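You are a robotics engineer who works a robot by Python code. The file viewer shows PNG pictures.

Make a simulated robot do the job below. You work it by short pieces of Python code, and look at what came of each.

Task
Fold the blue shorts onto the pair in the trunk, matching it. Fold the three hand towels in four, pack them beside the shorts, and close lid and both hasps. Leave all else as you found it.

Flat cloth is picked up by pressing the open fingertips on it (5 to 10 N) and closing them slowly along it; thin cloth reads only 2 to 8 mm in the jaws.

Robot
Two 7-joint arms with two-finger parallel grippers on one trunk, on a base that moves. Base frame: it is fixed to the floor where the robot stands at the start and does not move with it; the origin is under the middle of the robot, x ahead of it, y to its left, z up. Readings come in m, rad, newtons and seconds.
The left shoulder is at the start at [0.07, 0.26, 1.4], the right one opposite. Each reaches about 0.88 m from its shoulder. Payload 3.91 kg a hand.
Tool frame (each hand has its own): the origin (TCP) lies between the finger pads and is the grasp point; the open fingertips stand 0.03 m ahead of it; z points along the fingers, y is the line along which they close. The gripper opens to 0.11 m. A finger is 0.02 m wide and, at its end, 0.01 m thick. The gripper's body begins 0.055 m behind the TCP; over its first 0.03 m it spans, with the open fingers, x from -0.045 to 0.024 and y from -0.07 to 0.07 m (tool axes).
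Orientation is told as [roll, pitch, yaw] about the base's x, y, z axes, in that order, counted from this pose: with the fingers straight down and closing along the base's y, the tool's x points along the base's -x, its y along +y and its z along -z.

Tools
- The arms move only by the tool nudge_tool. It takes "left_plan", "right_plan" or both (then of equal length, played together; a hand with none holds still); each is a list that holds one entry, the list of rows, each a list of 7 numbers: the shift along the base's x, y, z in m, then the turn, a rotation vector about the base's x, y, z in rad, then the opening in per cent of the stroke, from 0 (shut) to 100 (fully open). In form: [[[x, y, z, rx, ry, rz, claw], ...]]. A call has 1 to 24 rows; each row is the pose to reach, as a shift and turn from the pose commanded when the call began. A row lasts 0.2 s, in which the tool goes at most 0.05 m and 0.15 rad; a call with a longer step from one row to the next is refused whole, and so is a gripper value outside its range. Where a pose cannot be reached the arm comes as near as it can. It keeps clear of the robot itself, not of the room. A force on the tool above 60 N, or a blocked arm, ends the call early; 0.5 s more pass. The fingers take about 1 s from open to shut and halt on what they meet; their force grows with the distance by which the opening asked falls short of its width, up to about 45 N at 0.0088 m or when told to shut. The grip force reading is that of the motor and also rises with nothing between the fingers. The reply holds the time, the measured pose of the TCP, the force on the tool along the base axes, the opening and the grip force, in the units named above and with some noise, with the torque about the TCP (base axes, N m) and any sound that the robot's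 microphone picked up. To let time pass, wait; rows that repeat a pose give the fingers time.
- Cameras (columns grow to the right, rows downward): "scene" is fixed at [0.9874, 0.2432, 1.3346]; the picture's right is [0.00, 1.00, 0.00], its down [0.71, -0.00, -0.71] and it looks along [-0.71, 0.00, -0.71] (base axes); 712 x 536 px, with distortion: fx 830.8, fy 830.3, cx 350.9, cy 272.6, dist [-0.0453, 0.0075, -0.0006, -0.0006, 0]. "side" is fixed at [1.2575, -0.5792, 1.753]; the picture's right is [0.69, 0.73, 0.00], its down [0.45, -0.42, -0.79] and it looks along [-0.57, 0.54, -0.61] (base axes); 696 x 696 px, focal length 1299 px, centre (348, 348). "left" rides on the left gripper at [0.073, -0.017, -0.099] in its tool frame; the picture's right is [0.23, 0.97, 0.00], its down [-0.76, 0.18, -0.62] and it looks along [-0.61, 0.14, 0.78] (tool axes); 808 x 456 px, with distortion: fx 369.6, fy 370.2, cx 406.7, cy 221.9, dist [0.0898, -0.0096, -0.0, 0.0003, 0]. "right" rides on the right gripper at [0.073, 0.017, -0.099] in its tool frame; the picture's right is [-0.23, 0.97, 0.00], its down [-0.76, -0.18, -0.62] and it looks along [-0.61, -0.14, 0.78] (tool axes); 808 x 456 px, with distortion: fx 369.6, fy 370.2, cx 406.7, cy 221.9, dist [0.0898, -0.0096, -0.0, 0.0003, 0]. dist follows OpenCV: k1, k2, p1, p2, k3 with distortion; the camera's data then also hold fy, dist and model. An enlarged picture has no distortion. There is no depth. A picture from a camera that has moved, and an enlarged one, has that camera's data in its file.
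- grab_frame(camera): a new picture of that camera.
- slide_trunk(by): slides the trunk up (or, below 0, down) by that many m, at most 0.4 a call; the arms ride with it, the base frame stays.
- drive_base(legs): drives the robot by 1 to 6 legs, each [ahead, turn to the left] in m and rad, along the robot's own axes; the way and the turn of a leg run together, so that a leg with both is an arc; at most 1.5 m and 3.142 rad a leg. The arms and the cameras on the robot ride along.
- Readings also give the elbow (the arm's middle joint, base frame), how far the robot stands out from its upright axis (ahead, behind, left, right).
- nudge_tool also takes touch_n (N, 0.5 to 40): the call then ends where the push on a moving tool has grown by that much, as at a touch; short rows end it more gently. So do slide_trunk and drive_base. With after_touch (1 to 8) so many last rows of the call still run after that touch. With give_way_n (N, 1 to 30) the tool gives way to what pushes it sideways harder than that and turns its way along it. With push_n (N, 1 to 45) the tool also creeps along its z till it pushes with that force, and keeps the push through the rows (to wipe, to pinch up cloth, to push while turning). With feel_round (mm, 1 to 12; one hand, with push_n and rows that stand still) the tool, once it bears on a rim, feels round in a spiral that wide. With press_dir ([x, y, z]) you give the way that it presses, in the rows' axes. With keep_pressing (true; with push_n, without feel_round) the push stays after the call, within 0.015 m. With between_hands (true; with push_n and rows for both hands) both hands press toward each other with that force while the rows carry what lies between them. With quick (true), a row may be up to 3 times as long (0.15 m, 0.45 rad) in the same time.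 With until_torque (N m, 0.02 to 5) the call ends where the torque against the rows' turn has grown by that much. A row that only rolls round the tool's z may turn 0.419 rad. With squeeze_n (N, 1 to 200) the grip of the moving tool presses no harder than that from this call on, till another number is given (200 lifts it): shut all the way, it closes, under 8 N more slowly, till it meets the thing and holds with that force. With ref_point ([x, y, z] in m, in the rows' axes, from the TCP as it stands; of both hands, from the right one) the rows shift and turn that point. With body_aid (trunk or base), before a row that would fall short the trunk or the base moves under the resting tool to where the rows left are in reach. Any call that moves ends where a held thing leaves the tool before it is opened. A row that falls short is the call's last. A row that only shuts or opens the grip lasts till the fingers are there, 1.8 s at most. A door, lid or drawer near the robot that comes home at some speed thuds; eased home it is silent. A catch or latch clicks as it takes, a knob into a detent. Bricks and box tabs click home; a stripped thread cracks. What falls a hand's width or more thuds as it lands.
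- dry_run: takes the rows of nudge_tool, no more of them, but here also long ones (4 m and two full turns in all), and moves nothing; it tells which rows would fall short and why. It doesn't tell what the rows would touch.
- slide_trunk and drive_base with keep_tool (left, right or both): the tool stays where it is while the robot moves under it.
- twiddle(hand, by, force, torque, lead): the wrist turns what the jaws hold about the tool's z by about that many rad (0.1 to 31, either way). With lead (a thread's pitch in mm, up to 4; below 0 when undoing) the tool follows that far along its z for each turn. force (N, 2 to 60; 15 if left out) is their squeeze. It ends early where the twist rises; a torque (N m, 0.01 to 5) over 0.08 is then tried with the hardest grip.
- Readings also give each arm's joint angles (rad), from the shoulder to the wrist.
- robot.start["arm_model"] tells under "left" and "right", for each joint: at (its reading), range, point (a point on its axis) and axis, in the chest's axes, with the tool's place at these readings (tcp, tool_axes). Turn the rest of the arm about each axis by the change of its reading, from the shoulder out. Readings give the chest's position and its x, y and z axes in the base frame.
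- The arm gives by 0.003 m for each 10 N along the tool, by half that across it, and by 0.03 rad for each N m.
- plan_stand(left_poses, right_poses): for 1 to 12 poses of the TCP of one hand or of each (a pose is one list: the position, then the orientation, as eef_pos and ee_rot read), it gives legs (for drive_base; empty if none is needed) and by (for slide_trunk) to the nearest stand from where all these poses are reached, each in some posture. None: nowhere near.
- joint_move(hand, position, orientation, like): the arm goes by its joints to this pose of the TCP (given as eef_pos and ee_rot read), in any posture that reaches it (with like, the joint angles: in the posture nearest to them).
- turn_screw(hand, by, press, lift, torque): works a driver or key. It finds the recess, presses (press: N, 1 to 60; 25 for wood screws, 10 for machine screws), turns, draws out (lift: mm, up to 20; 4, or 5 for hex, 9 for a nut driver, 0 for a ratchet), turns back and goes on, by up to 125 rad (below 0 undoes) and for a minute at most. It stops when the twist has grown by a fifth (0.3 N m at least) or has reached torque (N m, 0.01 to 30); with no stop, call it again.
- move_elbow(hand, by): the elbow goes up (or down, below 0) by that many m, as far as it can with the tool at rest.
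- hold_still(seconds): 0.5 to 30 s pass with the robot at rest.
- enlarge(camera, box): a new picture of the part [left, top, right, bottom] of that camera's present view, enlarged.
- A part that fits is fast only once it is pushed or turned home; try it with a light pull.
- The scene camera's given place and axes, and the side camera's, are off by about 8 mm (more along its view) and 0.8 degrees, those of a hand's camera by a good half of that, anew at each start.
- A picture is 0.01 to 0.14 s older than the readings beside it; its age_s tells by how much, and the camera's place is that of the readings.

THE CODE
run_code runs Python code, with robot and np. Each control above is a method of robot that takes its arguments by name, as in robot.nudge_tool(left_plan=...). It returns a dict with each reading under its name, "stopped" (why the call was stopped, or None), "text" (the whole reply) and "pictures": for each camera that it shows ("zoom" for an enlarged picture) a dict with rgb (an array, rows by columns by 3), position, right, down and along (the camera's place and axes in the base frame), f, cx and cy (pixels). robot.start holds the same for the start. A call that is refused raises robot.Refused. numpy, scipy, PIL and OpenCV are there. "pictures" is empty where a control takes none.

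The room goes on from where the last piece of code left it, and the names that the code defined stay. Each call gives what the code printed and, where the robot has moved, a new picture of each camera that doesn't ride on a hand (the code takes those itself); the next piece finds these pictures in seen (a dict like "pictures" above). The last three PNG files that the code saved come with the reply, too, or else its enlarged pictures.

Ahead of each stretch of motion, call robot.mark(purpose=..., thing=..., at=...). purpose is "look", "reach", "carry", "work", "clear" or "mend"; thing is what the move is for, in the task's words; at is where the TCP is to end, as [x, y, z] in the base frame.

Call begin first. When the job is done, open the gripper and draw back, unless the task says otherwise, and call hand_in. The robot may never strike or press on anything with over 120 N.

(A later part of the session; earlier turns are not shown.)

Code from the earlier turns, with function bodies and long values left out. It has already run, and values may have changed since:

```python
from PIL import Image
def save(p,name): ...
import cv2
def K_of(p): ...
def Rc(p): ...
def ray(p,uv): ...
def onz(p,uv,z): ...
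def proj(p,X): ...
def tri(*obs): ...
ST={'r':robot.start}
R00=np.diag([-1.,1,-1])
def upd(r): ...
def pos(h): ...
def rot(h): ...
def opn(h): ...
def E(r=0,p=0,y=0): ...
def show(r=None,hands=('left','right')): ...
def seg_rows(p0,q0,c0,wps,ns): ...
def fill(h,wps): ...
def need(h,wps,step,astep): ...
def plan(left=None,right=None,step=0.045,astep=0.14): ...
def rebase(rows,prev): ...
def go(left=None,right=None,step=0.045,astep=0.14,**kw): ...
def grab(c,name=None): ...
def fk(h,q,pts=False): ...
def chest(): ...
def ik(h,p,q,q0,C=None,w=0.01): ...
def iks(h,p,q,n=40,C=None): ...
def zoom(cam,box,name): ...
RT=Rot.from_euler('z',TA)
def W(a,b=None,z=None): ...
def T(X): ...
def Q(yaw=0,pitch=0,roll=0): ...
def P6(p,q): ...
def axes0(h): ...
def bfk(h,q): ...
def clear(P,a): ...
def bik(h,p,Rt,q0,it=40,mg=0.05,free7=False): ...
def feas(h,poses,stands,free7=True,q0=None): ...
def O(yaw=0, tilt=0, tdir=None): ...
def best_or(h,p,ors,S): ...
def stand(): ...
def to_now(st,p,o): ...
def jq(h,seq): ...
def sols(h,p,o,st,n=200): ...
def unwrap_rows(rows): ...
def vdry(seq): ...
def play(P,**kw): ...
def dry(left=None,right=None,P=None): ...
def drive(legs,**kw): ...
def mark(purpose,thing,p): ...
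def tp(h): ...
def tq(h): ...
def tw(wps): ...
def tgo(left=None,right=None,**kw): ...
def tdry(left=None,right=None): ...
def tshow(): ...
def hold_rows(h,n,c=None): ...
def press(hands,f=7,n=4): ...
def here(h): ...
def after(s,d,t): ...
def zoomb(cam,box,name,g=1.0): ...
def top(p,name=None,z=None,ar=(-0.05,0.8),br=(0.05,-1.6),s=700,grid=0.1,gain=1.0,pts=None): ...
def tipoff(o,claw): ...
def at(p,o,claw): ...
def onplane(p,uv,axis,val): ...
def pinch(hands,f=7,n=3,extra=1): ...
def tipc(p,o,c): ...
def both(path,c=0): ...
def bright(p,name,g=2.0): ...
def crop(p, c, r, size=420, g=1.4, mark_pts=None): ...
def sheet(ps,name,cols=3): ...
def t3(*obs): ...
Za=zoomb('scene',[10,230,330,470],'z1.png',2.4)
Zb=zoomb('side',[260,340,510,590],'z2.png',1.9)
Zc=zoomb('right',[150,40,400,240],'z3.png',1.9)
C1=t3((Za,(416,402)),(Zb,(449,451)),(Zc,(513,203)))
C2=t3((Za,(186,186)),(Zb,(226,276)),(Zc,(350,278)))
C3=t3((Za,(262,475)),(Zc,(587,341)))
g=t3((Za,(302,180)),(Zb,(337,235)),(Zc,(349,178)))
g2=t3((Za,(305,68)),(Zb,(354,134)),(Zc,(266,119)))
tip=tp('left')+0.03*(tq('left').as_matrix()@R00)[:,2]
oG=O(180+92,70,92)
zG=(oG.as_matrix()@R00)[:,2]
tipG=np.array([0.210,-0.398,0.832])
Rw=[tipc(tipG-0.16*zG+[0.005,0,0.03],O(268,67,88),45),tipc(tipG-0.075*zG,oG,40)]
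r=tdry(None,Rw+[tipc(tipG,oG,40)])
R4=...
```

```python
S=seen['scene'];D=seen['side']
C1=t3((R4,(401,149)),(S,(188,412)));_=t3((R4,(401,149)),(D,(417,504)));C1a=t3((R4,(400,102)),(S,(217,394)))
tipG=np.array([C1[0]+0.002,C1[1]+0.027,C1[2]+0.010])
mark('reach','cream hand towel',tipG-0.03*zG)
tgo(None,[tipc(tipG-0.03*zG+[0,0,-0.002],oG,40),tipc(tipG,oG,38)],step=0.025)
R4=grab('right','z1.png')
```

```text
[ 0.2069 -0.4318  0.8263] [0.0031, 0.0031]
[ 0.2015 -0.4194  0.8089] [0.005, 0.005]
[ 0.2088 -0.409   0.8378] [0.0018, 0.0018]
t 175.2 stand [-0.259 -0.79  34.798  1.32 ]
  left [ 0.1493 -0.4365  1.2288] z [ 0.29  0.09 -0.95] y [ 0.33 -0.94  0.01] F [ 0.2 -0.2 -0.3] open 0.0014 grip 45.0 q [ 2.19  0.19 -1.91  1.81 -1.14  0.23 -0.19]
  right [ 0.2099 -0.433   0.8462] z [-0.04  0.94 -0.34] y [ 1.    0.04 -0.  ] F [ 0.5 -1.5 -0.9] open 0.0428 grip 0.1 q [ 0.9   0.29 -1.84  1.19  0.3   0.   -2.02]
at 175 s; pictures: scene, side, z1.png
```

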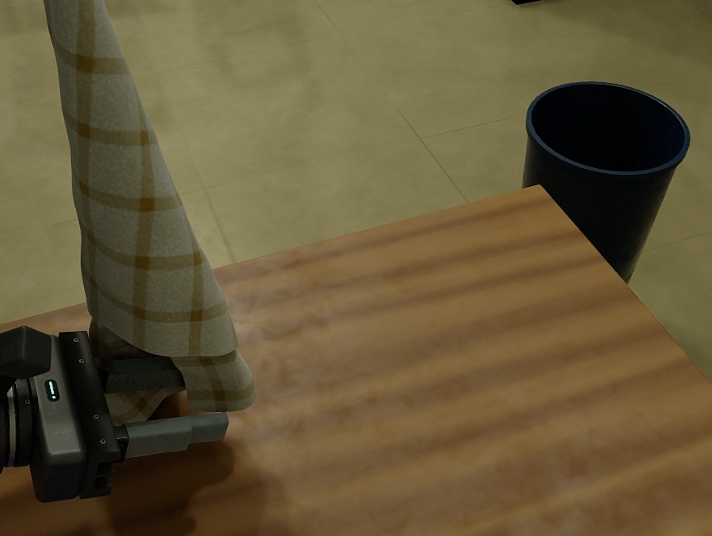

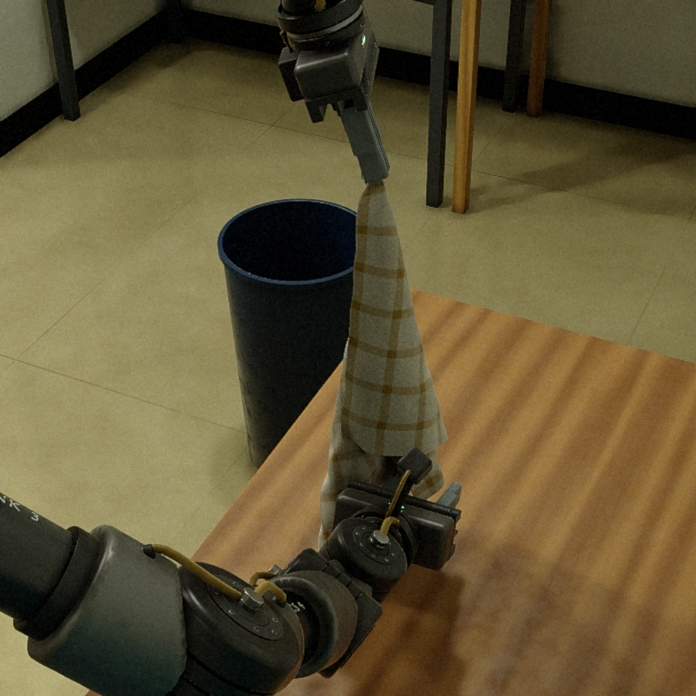

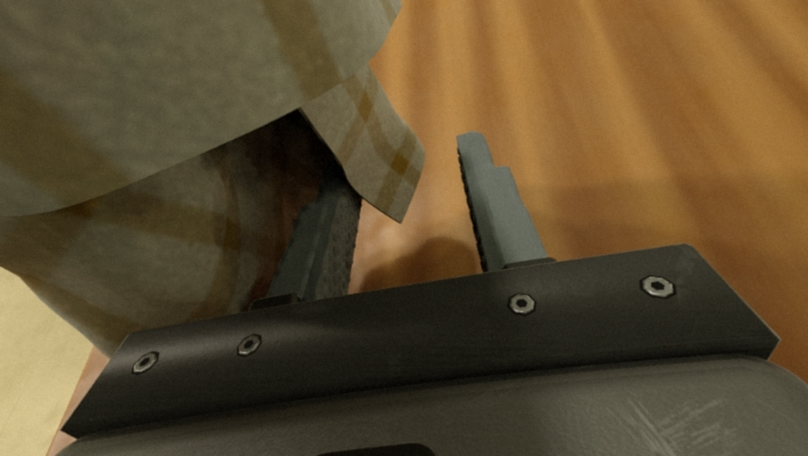

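```python
def intool(h,X): return (tq(h).as_matrix()@R00).T@(np.array(X)-tp(h))
X=t3((R4,(401,223)),(seen['scene'],(188,412)));print(intool('right',X))
X=t3((R4,(400,163)),(seen['scene'],(217,394)));print(intool('right',X))
mark('work','cream hand towel',tp('right'))
def grip(h,c,**kw):
    r=play({h:[[0,0,0,0,0,0,c]]},**kw);tshow();return r
r=grip('right',0)
R4=grab('right','r.png')
```

```text
[ 0.2082 -0.4306  0.8295] [0.0045, 0.0045]
[-0.0149 -0.0015  0.0081]
[ 0.2098 -0.4085  0.8401] [0.0026, 0.0026]
[0.0026 0.0008 0.0251]
t 177.7 stand [-0.259 -0.79  34.802  1.32 ]
  left [ 0.1493 -0.4362  1.2286] z [ 0.29  0.09 -0.95] y [ 0.33 -0.94  0.01] F [ 0.2 -0.2 -0.3] open 0.0014 grip 44.8 q [ 2.19  0.19 -1.91  1.81 -1.14  0.23 -0.19]
  right [ 0.2101 -0.4331  0.8466] z [-0.03  0.94 -0.34] y [ 1.    0.03 -0.  ] F [ 0.5 -1.4 -0.8] open 0.0018 grip 44.7 q [ 0.9   0.3  -1.84  1.19  0.3  -0.   -2.02]
at 178 s; pictures: scene, side, r.png
```

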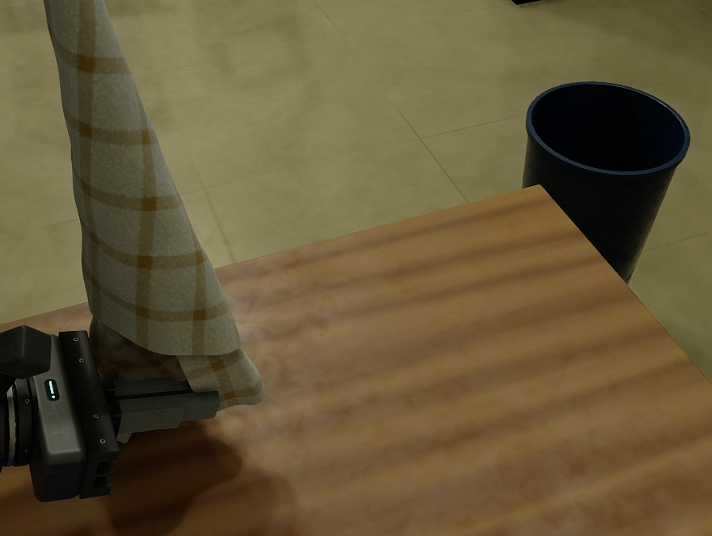

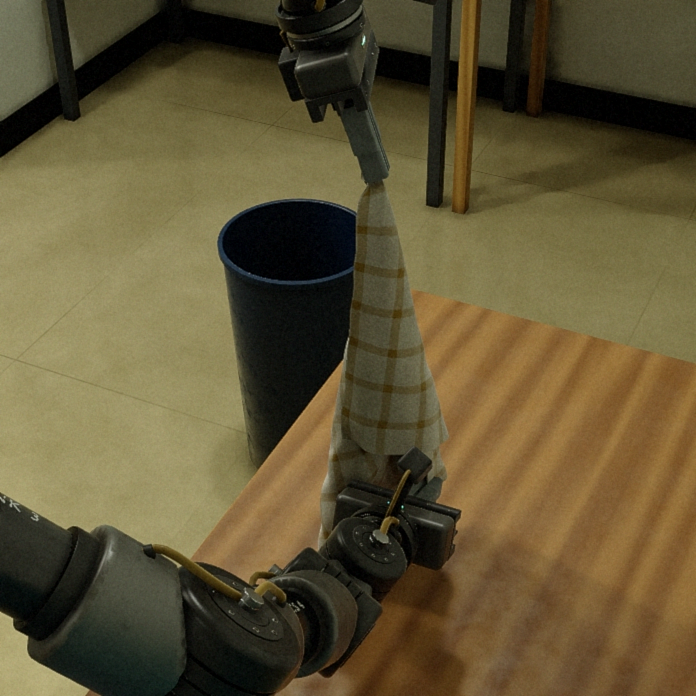

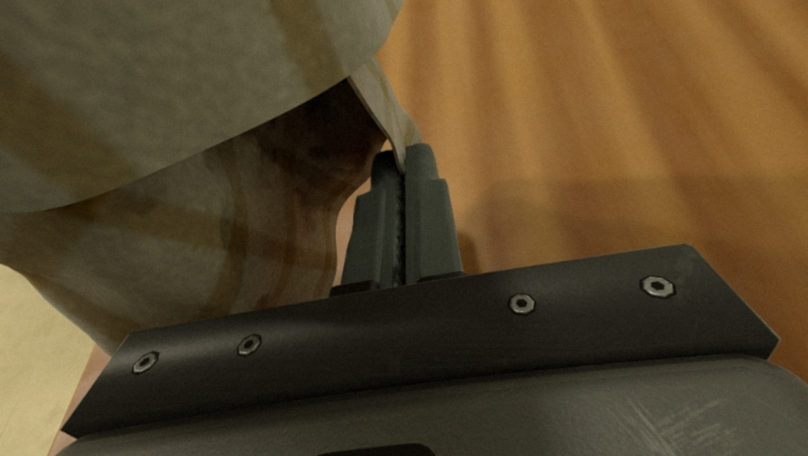

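```python
WA=25.;WC=np.array([0.25,-0.44])
def wp(s,l,z):
    a=np.radians(WA);return np.array([WC[0]+s*np.cos(a)-l*np.sin(a),WC[1]+s*np.sin(a)+l*np.cos(a),z])
def wi(X):
    a=np.radians(WA);d=np.array(X)[...,:2]-WC;return np.stack([d[...,0]*np.cos(a)+d[...,1]*np.sin(a),-d[...,0]*np.sin(a)+d[...,1]*np.cos(a),np.array(X)[...,2]],-1)
def tip(h): return tp(h)+0.03*(tq(h).as_matrix()@R00)[:,2]
def HL(t): return O(90+WA,t,WA)
def HR(t): return O(270+WA,t,WA+10)
Lw=[tipc((0.15,-0.40,1.19),O(175,16,20),0),tipc((0.14,-0.35,1.16),O(145,15,25),0),tipc(wp(-0.05,0.175,1.11),HL(15),0)]
Rw=[tipc((0.24,-0.49,0.87),O(275,62,90),0),tipc((0.27,-0.58,0.98),O(284,38,80),0),tipc(wp(-0.05,-0.175,1.11),HR(15),0)]
print([round(np.linalg.norm(a[0]-b[0]),3) for a,b in zip(Lw,Rw)])
r=tdry(Lw,Rw)
if 'every row' in r['text']:
    mark('work','cream hand towel',Rw[-1][0]);tgo(Lw,Rw,step=0.03,astep=0.1)
    L4=grab('left','l.png');R4=grab('right','r.png')
```

```text
[np.float64(0.367), np.float64(0.335), np.float64(0.351)]
every row is in reach
t 181.6 stand [-0.26  -0.789 34.806  1.32 ]
  left [ 0.1232 -0.3053  1.1391] z [ 0.24  0.11 -0.97] y [-0.88 -0.41 -0.26] F [ 0.2 -0.1 -0.1] open 0.0014 grip 45.1 q [ 2.1   0.35 -2.21  1.75 -0.95  0.16 -1.94]
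  right [ 0.2705 -0.6243  1.1392] z [ 0.22  0.14 -0.97] y [0.88 0.4  0.26] F [ 0.4  0.4 -0.4] open 0.0018 grip 44.6 q [ 2.03  0.4  -1.99  1.98 -1.19  0.04 -1.42]
at 182 s; pictures: scene, side, l.png, r.png
```

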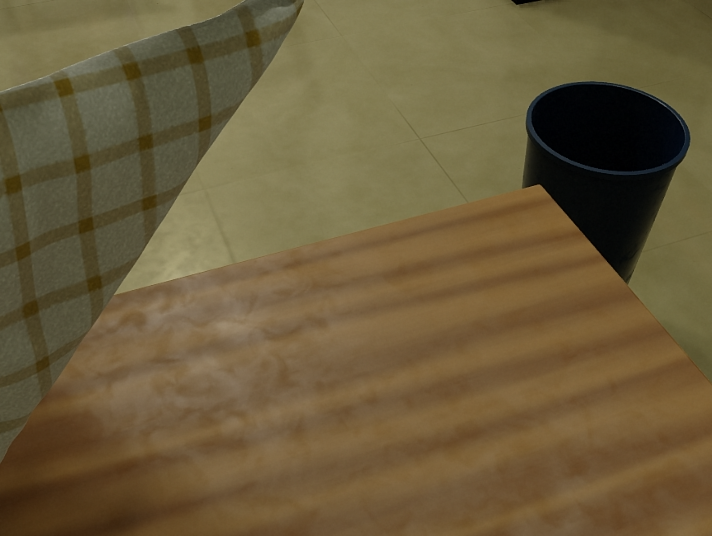

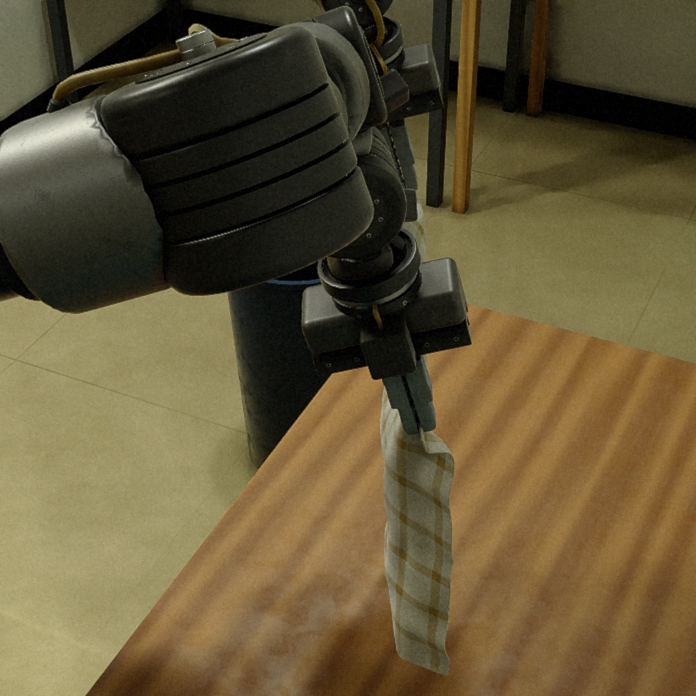

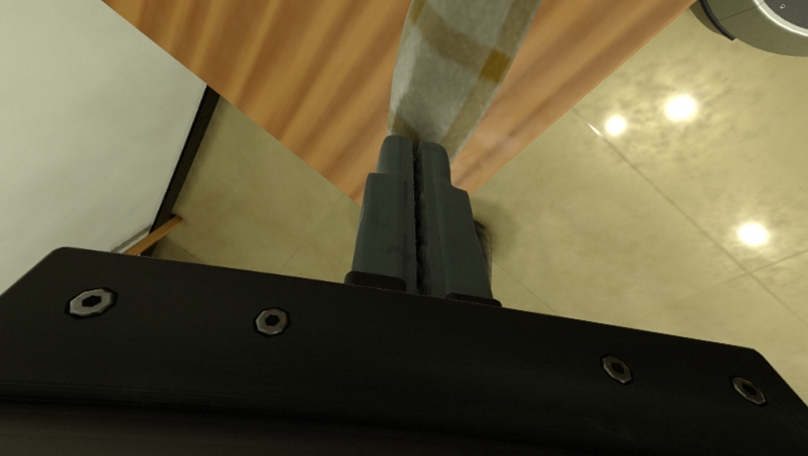

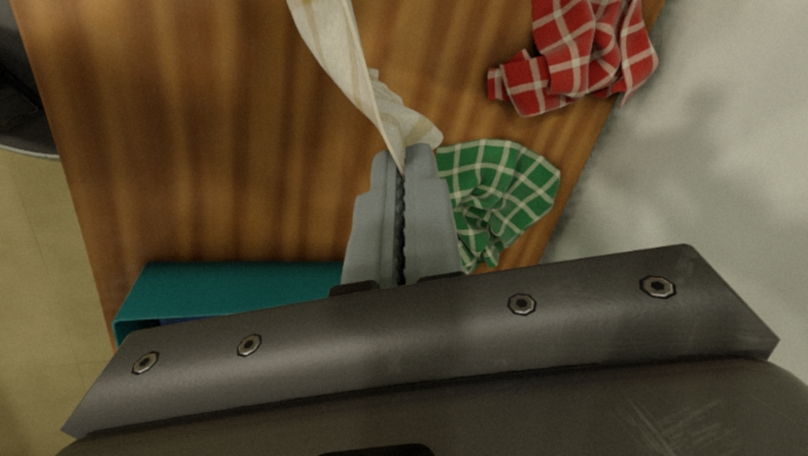

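```python
def front(p,name,s0,lr=(0.3,-0.3),zr=(1.2,0.76),sc=1100,gain=1.8):
    Ls=np.arange(lr[0],lr[1],-1/sc);Zs=np.arange(zr[0],zr[1],-1/sc);ll,zz=np.meshgrid(Ls,Zs)
    X=W(np.array(wp(s0,ll.ravel(),zz.ravel())).T)
    uv=proj(p,X).reshape(*ll.shape,2).astype(np.float32)
    im=np.clip(cv2.remap(p['rgb'],uv[...,0],uv[...,1],cv2.INTER_CUBIC).astype(float)*gain,0,255).astype(np.uint8)
    for l in np.arange(-0.3,0.31,0.1): cv2.putText(im,'%.1f'%l,(int((lr[0]-l)*sc),12),0,0.4,(255,255,0),1)
    for z in np.arange(0.8,1.3,0.1): cv2.putText(im,'%.1f'%z,(2,int((zr[0]-z)*sc)),0,0.4,(255,255,0),1)
    Image.fromarray(im).save(name)
front(seen['scene'],'t1.png',-0.05)
Zb=zoomb('side',[290,380,560,696],'z2.png',1.9)
Za=zoomb('scene',[0,0,400,480],'z1.png',2.2)
```

```text
at 183 s; pictures: t1.png, z2.png, z1.png
```

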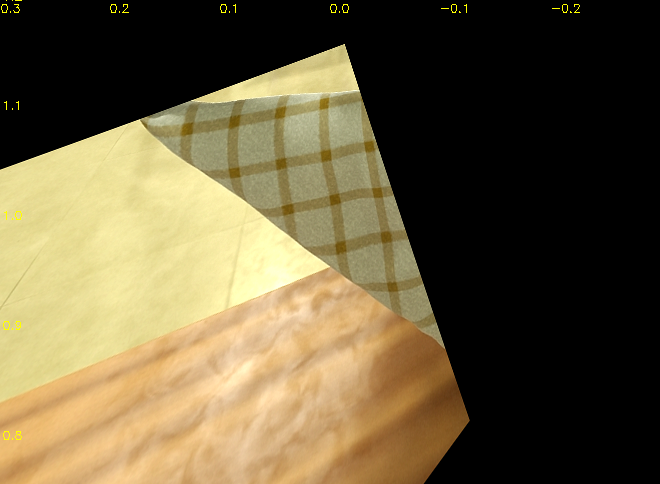

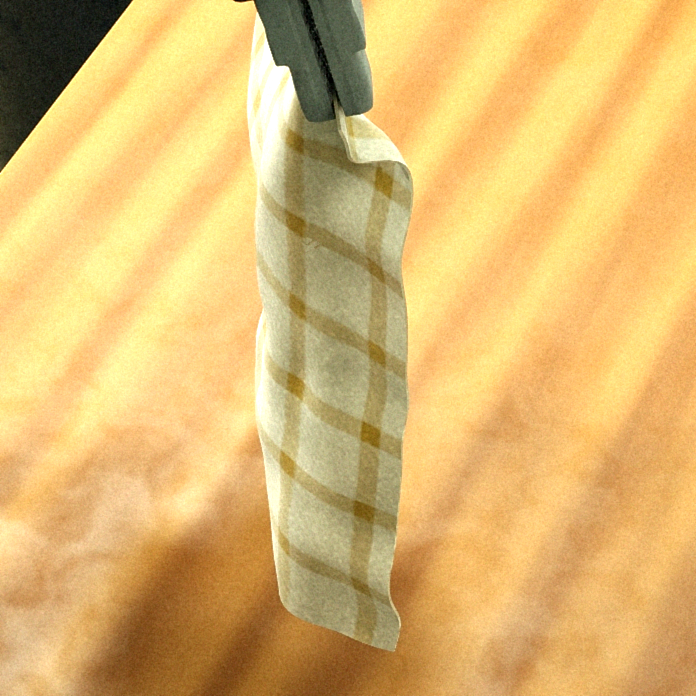

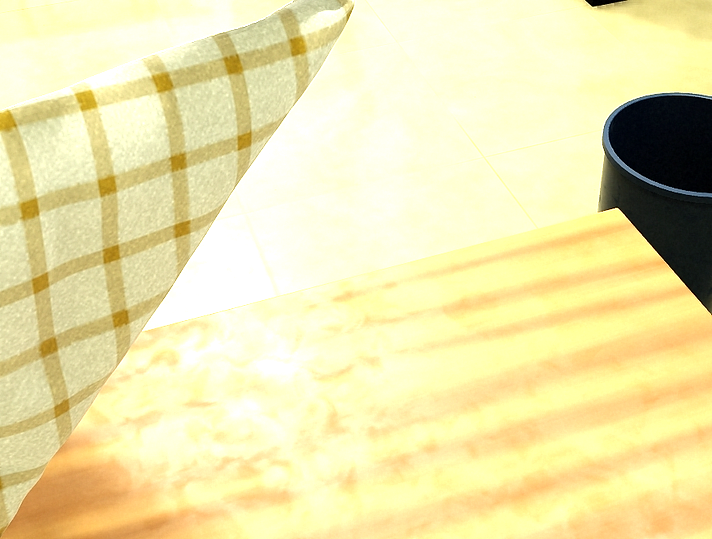

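```python
fw=RT.apply(np.r_[np.cos(np.radians(WA)),np.sin(np.radians(WA)),0]);lw=RT.apply(np.r_[-np.sin(np.radians(WA)),np.cos(np.radians(WA)),0]);up=np.array([0,0,1.])
def shake(seq,spread=0.0):
    P={h:[list(fw*s+up*z+lw*sg*spread)+[0,0,0,0] for s,z in seq] for h,sg in (('left',1),('right',-1))}
    r=play(P,quick=True);tshow();return r
mark('mend','cream hand towel',tp('right'))
r=shake([(0,0.09),(0,-0.04),(0,0.09),(0,-0.04),(0,0.0),(0,0.0)],0.006)
L4=grab('left','l.png');R4=grab('right','r.png')
```

```text
t 184.6 stand [-0.26  -0.79  34.802  1.321]
  left [ 0.1208 -0.3017  1.1399] z [ 0.24  0.11 -0.97] y [-0.88 -0.41 -0.26] F [ 1.2 -1.3  0.1] open 0.0014 grip 45.2 q [ 2.1   0.36 -2.22  1.75 -0.95  0.16 -1.95]
  right [ 0.2731 -0.6298  1.1397] z [ 0.22  0.15 -0.96] y [0.88 0.4  0.26] F [-0.2  1.8 -0.3] open 0.0018 grip 44.8 q [ 2.03  0.42 -1.99  1.99 -1.19  0.03 -1.43]
at 185 s; pictures: scene, side, l.png, r.png
```

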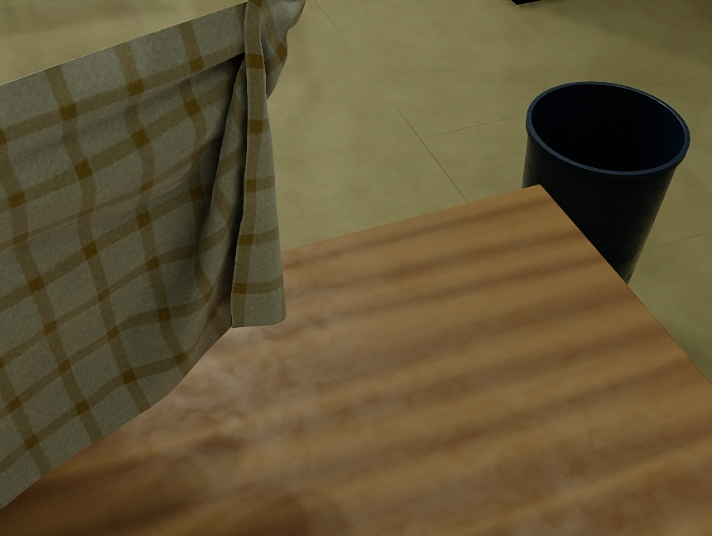

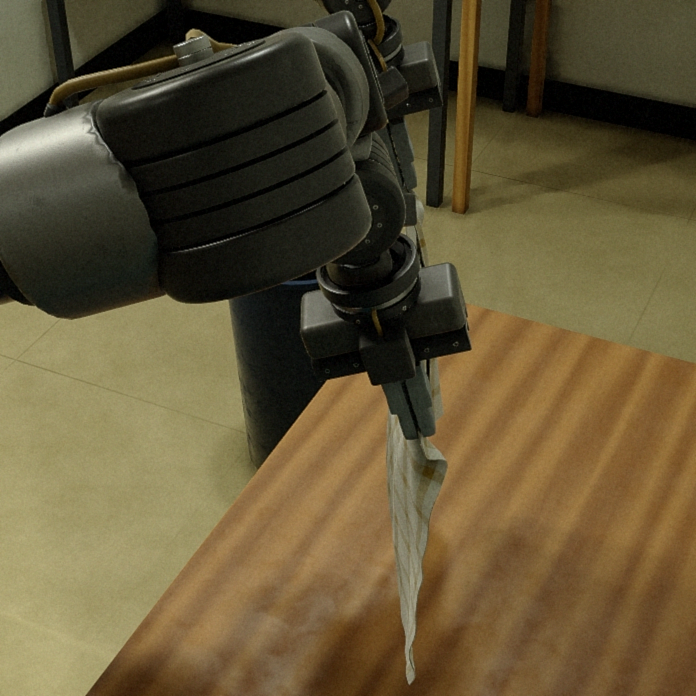

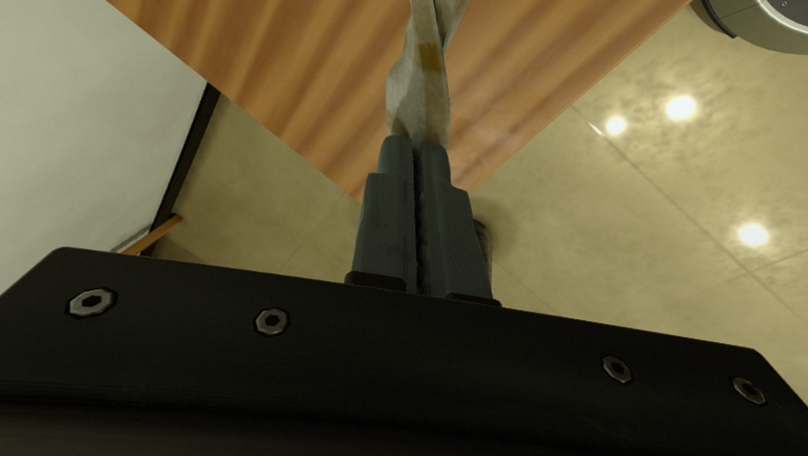

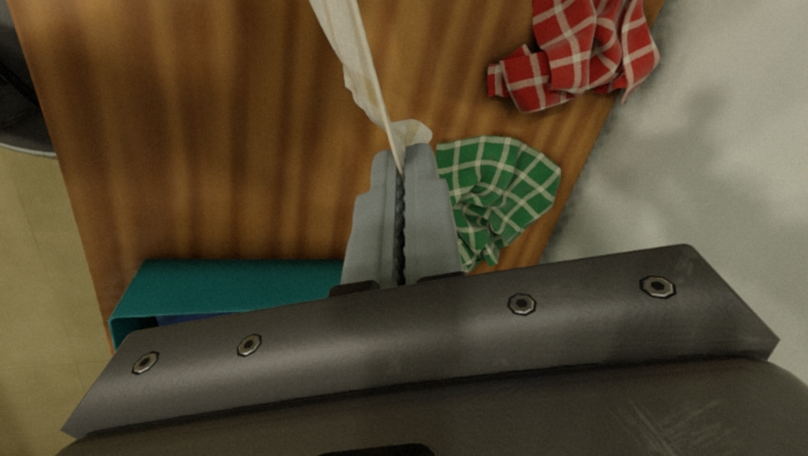

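```python
Za=zoomb('scene',[170,0,370,150],'z1.png',2.2)
Zc=zoomb('left',[310,0,530,170],'z2.png',1.6)
front(seen['scene'],'t1.png',-0.05)
```

```text
at 188 s; pictures: z1.png, z2.png, t1.png
```

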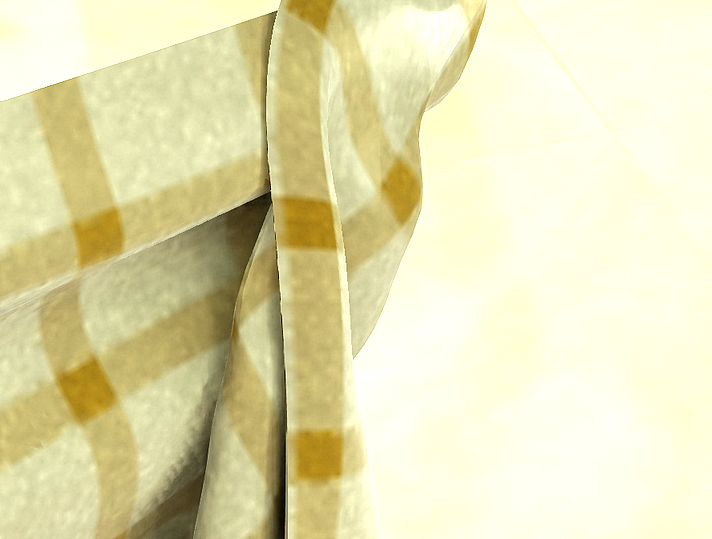

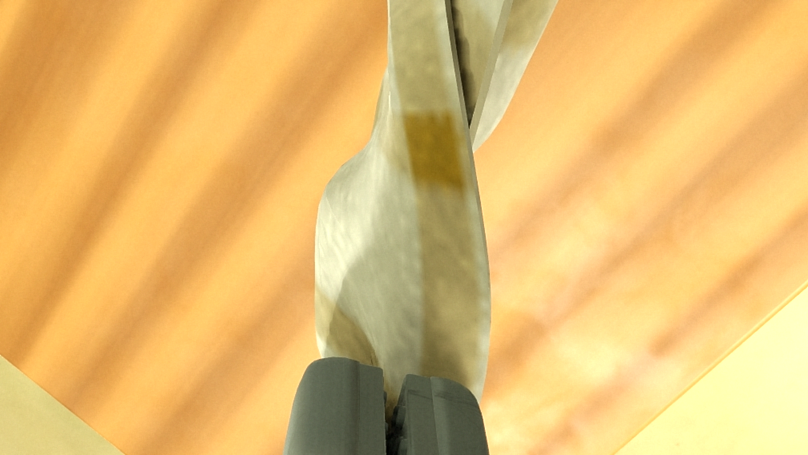

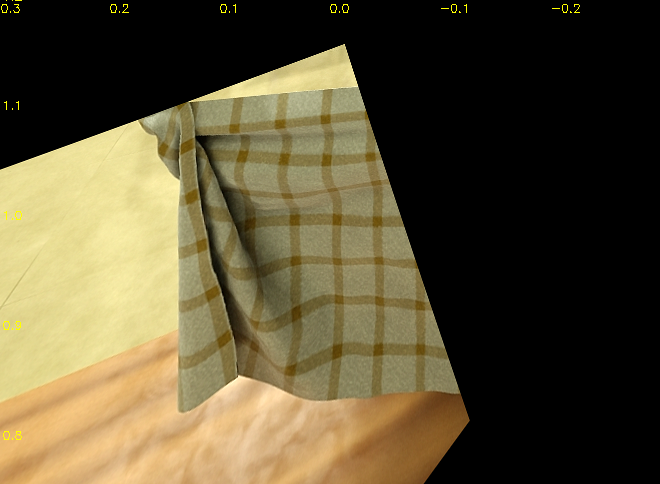

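```python
pL=wp(-0.05,0.172,1.11)
Lw=[tipc(pL,O(y,t,WA),0) for y,t in ((170,10),(240,8),(305,8),(365,8))]
r=tdry(Lw)
if 'every row' in r['text']:
    mark('mend','cream hand towel',Lw[-1][0]);tgo(Lw,astep=0.14)
    L4=grab('left','l.png')
```

```text
every row is in reach
t 195.9 stand [-0.259 -0.789 34.802  1.321]
  left [ 0.1289 -0.3057  1.1386] z [ 0.12  0.06 -0.99] y [-0.09  0.99  0.05] F [ 0.6  0.3 -0.4] open 0.0014 grip 44.9 q [ 1.94  0.36 -1.95  1.57 -1.26  0.22  2.26]
  right [ 0.2739 -0.6295  1.1392] z [ 0.21  0.15 -0.97] y [0.88 0.4  0.26] F [ 0.7 -0.2 -0.1] open 0.0018 grip 45.2 q [ 2.03  0.42 -1.99  1.99 -1.19  0.03 -1.43]
at 196 s; pictures: scene, side, l.png
```

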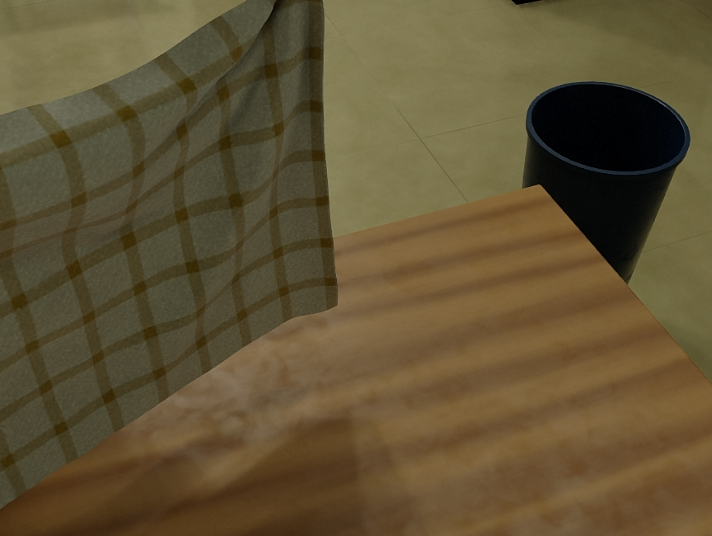

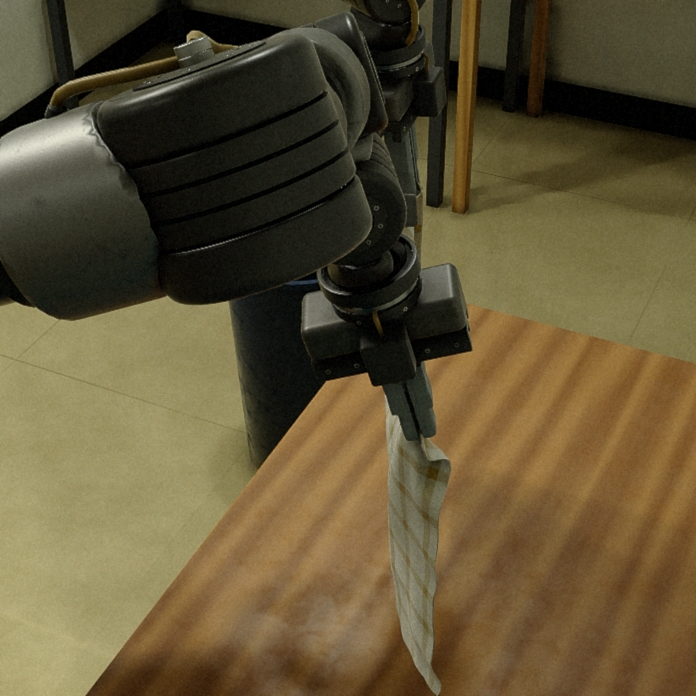

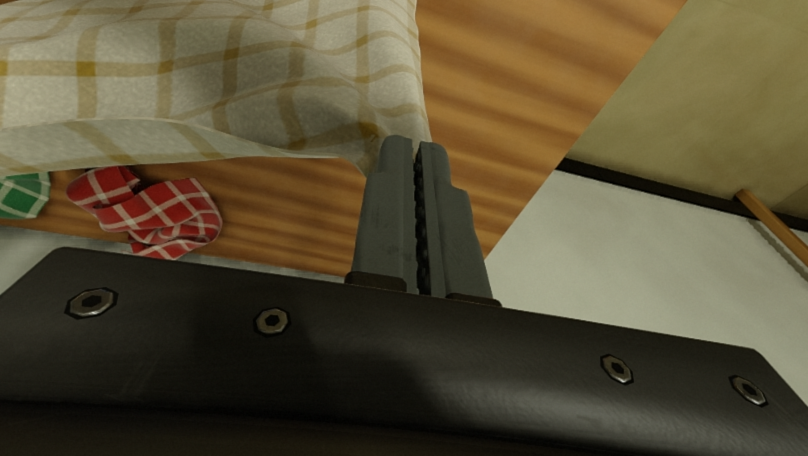

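```python
def OW(yaw,f=0,l=0):
    # hand with yaw in the work frame, fingers leaning f deg ahead and l deg to the left
    return O(yaw+WA,float(np.hypot(f,l)),WA+np.degrees(np.arctan2(l,f)))
def pair(path,hw,yl,yr,cl=0,cr=0,ll=0,lr=0,dz=0):
    return [tipc(wp(s,hw,z),OW(yl,fl,ll),cl) for s,z,fl,fr in path],[tipc(wp(s,-hw,z+dz),OW(yr,fr,lr),cr) for s,z,fl,fr in path]
hw=0.183
p1=[(0.06,1.068,15,15),(0.04,1.035,15,15),(-0.025,1.0,12,12),(-0.11,0.935,8,8),(-0.14,0.905,5,0)]
p2=[(-0.07,0.885,0,-8),(-0.02,0.83,0,-15),(0.0,0.785,0,-20)]
r=tdry(*pair(p1+p2,hw,-12,270,lr=-8))
```

```text
right hand would fall short: row 13 (row 13: joint 3 at its end (1 is at the shoulder); short by 0.038 m and 0.07 rad; another posture of the arm reaches the last pose; with body_aid the robot looks for a place from which the rows are in reach)
at 196 s; pictures: scene, side
```

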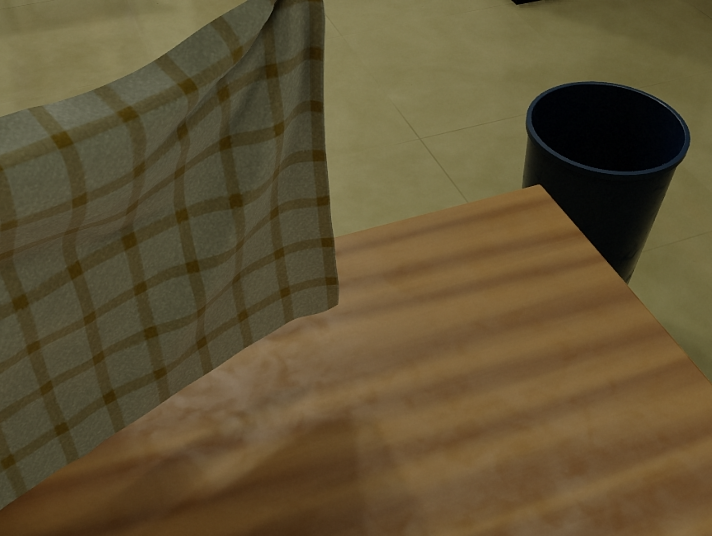

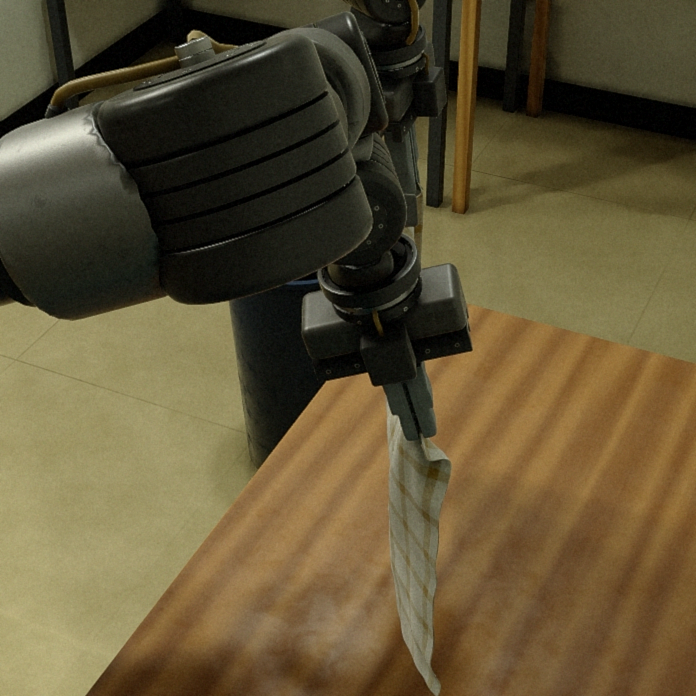

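```python
Lw,Rw=pair(p1,hw,-12,270,lr=-8)
mark('work','cream hand towel',Rw[-1][0])
tgo(Lw[:1],Rw[:1],step=0.03)
S=grab('scene','z1.png')
f=RT.inv().apply(ST['r']['left_ft_force']);print(f)
if np.linalg.norm(f)<5:
    tgo(Lw[1:],Rw[1:],step=0.025)
    L4=grab('left','l.png');R4=grab('right','r.png')
```

```text
t 198.5 stand [-0.259 -0.79  34.802  1.32 ]
  left [ 0.2197 -0.2512  1.0968] z [ 0.23  0.11 -0.97] y [-0.23  0.97  0.05] F [ 0.2  0.2 -0.1] open 0.0014 grip 44.7 q [ 1.8   0.21 -2.03  1.1  -1.11  0.21  2.13]
  right [ 0.3735 -0.5794  1.096 ] z [ 0.29 -0.01 -0.96] y [0.87 0.43 0.26] F [ 0.7 -0.1  0. ] open 0.0018 grip 44.8 q [ 1.91  0.2  -2.14  1.4  -1.21  0.12 -1.8 ]
[ 0.2017  0.2435 -0.1   ]
t 202.5 stand [-0.259 -0.79  34.802  1.318]
  left [ 0.0435 -0.3356  0.9353] z [ 0.08  0.04 -1.  ] y [-0.23  0.97  0.02] F [ 0.1  0.4 -0.4] open 0.0014 grip 45.2 q [ 1.59  0.45 -2.06  1.79 -1.06 -0.17  2.51]
  right [ 0.1989 -0.6621  0.9354] z [ 0.06 -0.13 -0.99] y [0.91 0.42 0.  ] F [0.8 0.  0. ] open 0.0018 grip 44.9 q [ 1.63  0.22 -2.13  1.86 -1.17 -0.08 -1.36]
at 203 s; pictures: scene, side, z1.png, l.png, r.png
```

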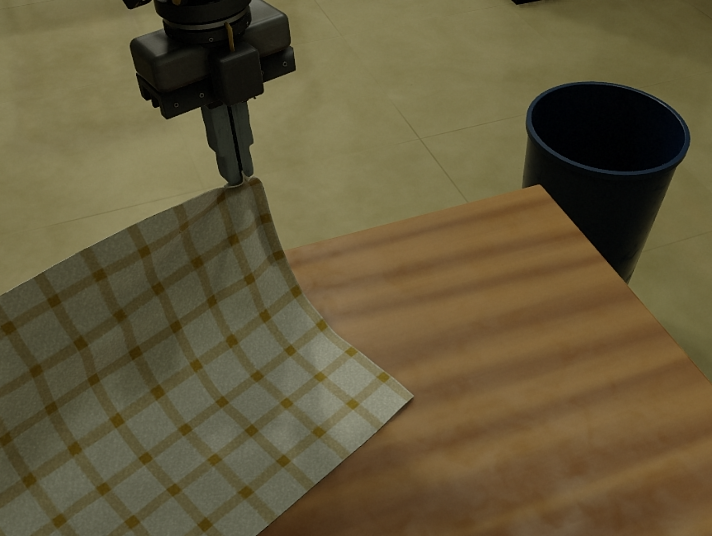

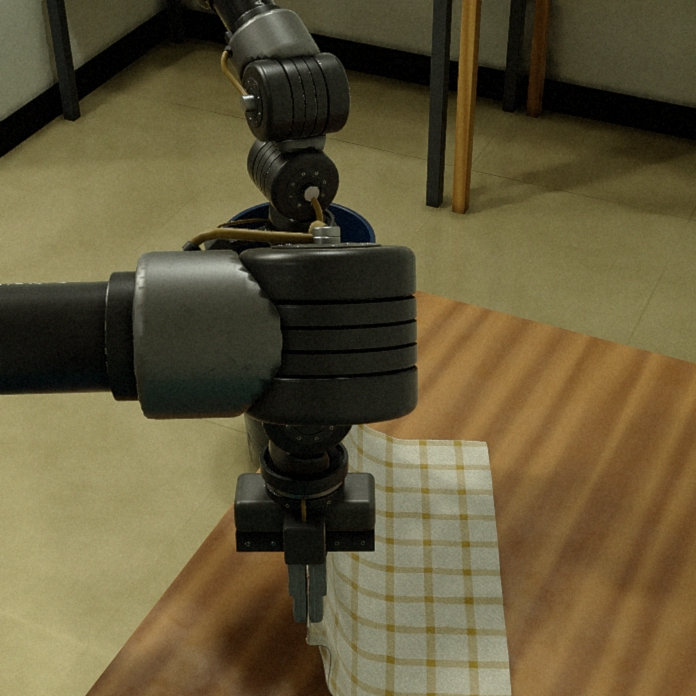

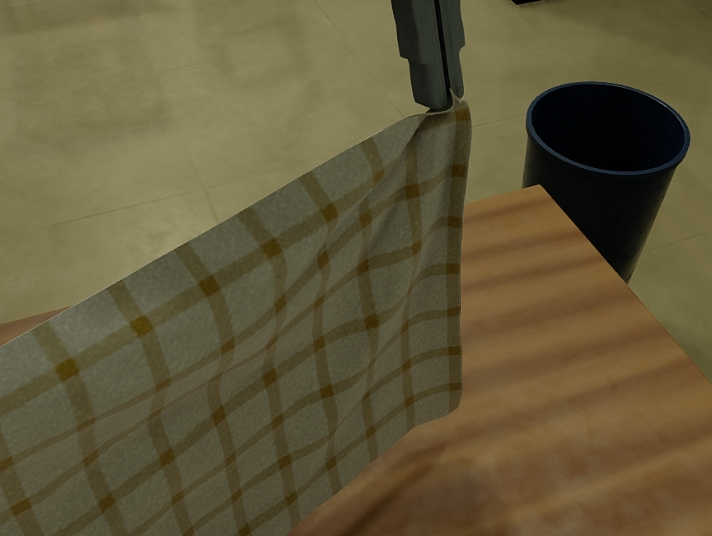

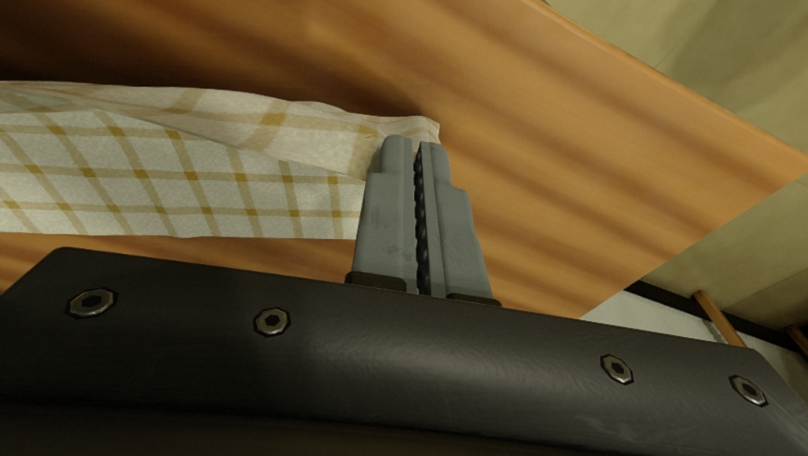

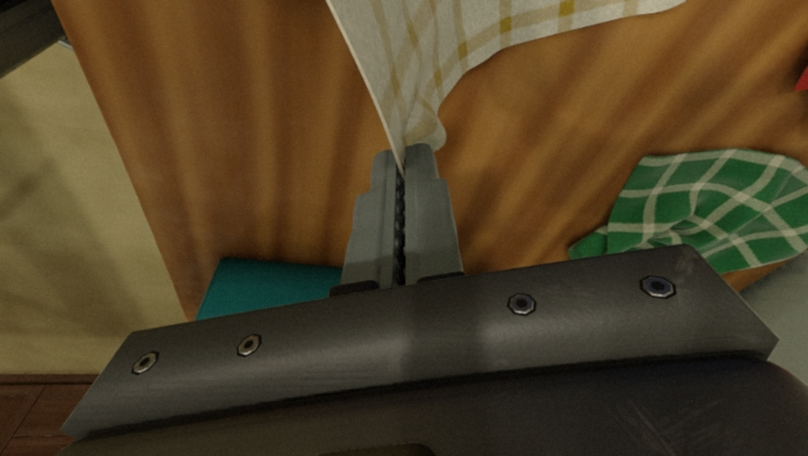

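```python
ZT=0.761
S=seen['scene'];D=seen['side']
print('far left',wi(T(onz(S,(414,398),ZT))),wi(T(onz(D,(486,442),ZT))),wi(T(tri((S,(414,398)),(D,(486,442)))[0])))
print('far edge S',wi(T(onz(S,[(258,535)],ZT))),'D',wi(T(onz(D,[(511,695)],ZT))),'L',wi(T(onz(L4,[(0,232),(355,239)],ZT))))
print('far right',wi(T(onz(R4,[(686,2),(500,47)],ZT))))
print(wi(tip('left')),wi(tip('right')))
```

```text
far left [0.0508 0.188  0.761 ] [0.048  0.1808 0.761 ] [0.0485 0.1912 0.7533]
far edge S [[0.0493 0.012  0.761 ]] D [[ 0.0443 -0.1677  0.761 ]] L [[ 0.0499 -0.1955  0.761 ]
 [ 0.053   0.1333  0.761 ]]
far right [[ 0.0371 -0.2159  0.761 ]
 [-0.0751 -0.212   0.761 ]]
[-0.1404  0.182   0.9054] [-0.14   -0.184   0.9057]
at 203 s; pictures: none, as the robot has not moved
```

```python
Lw=[tipc(wp(-0.07,0.170,0.89),OW(-10,3,0),0),tipc(wp(-0.005,0.165,0.83),OW(-6,3,0),0),tipc(wp(0.033,0.164,0.775),OW(-4,3,0),0)]
Rw=[tipc(wp(-0.07,-0.196,0.89),OW(270,-6,-10),0),tipc(wp(-0.01,-0.201,0.83),OW(270,-12,-12),0),tipc(wp(0.024,-0.202,0.776),OW(270,-16,-12),0)]
mark('work','cream hand towel',Rw[-1][0])
r=upd(robot.slide_trunk(by=-0.11,keep_tool='both'));print(r['stopped']);tshow()
r=tdry(Lw,Rw)
if 'every row' in r['text']:
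    tgo(Lw,Rw,step=0.02)
    L4=grab('left','l.png');R4=grab('right','r.png')
```

```text
None
t 205.1 stand [-0.259 -0.79  34.802  1.212]
  left [ 0.0438 -0.3349  0.936 ] z [ 0.08  0.04 -1.  ] y [-0.23  0.97  0.02] F [ 0.3  0.1 -0.1] open 0.0014 grip 45.0 q [ 1.8   0.49 -1.99  1.92 -1.19  0.    2.61]
  right [ 0.1985 -0.6615  0.9363] z [ 0.06 -0.13 -0.99] y [0.91 0.42 0.  ] F [ 0.7  0.1 -0.2] open 0.0018 grip 44.7 q [ 1.85  0.26 -2.03  2.   -1.25  0.13 -1.29]
right hand would fall short: row 6 (row 6: joint 3 at its end (1 is at the shoulder); short by 0.019 m and 0.017 rad; another posture of the arm reaches the last pose; with body_aid the robot looks for a place from which the rows are in reach)
at 205 s; pictures: scene, side
```

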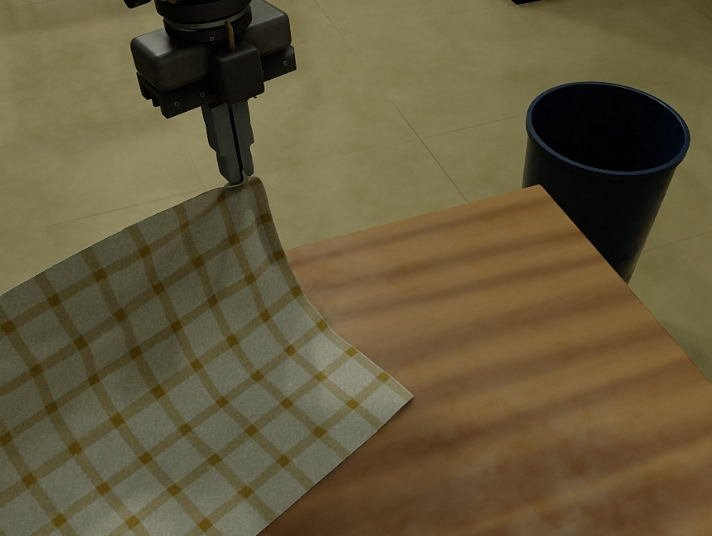

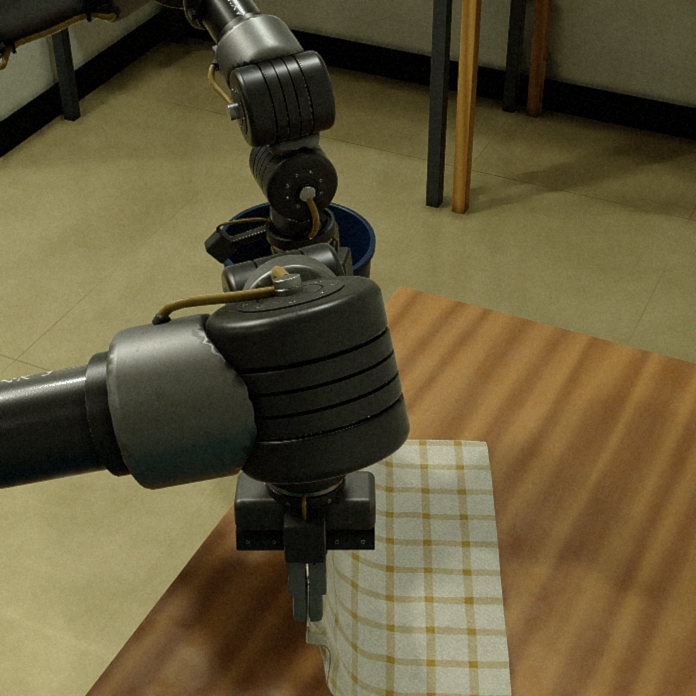

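```python
Rw=[tipc(wp(-0.07,-0.196,0.89),OW(270,-4,-8),0),tipc(wp(-0.01,-0.201,0.83),OW(270,-7,-7),0),tipc(wp(0.024,-0.202,0.776),OW(270,-8,-6),0)]
r=tdry(Lw,Rw)
if 'every row' in r['text']:
    tgo(Lw,Rw,step=0.02)
    L4=grab('left','l.png');R4=grab('right','r.png')
```

```text
every row is in reach
t 208.9 stand [-0.259 -0.79  34.798  1.211]
  left [ 0.2087 -0.2778  0.8045] z [ 0.05  0.02 -1.  ] y [-0.35  0.94 -0.  ] F [0.4 0.1 0.2] open 0.0014 grip 44.5 q [ 1.47 -0.02 -2.22  0.63 -1.01  0.42  2.14]
  right [ 0.3595 -0.6086  0.8055] z [-0.09 -0.15 -0.98] y [ 0.9   0.41 -0.14] F [ 0.5 -0.4  1. ] open 0.0018 grip 45.2 q [ 1.53  0.08 -2.28  0.87 -1.13  0.48 -2.1 ]
at 209 s; pictures: scene, side, l.png, r.png
```

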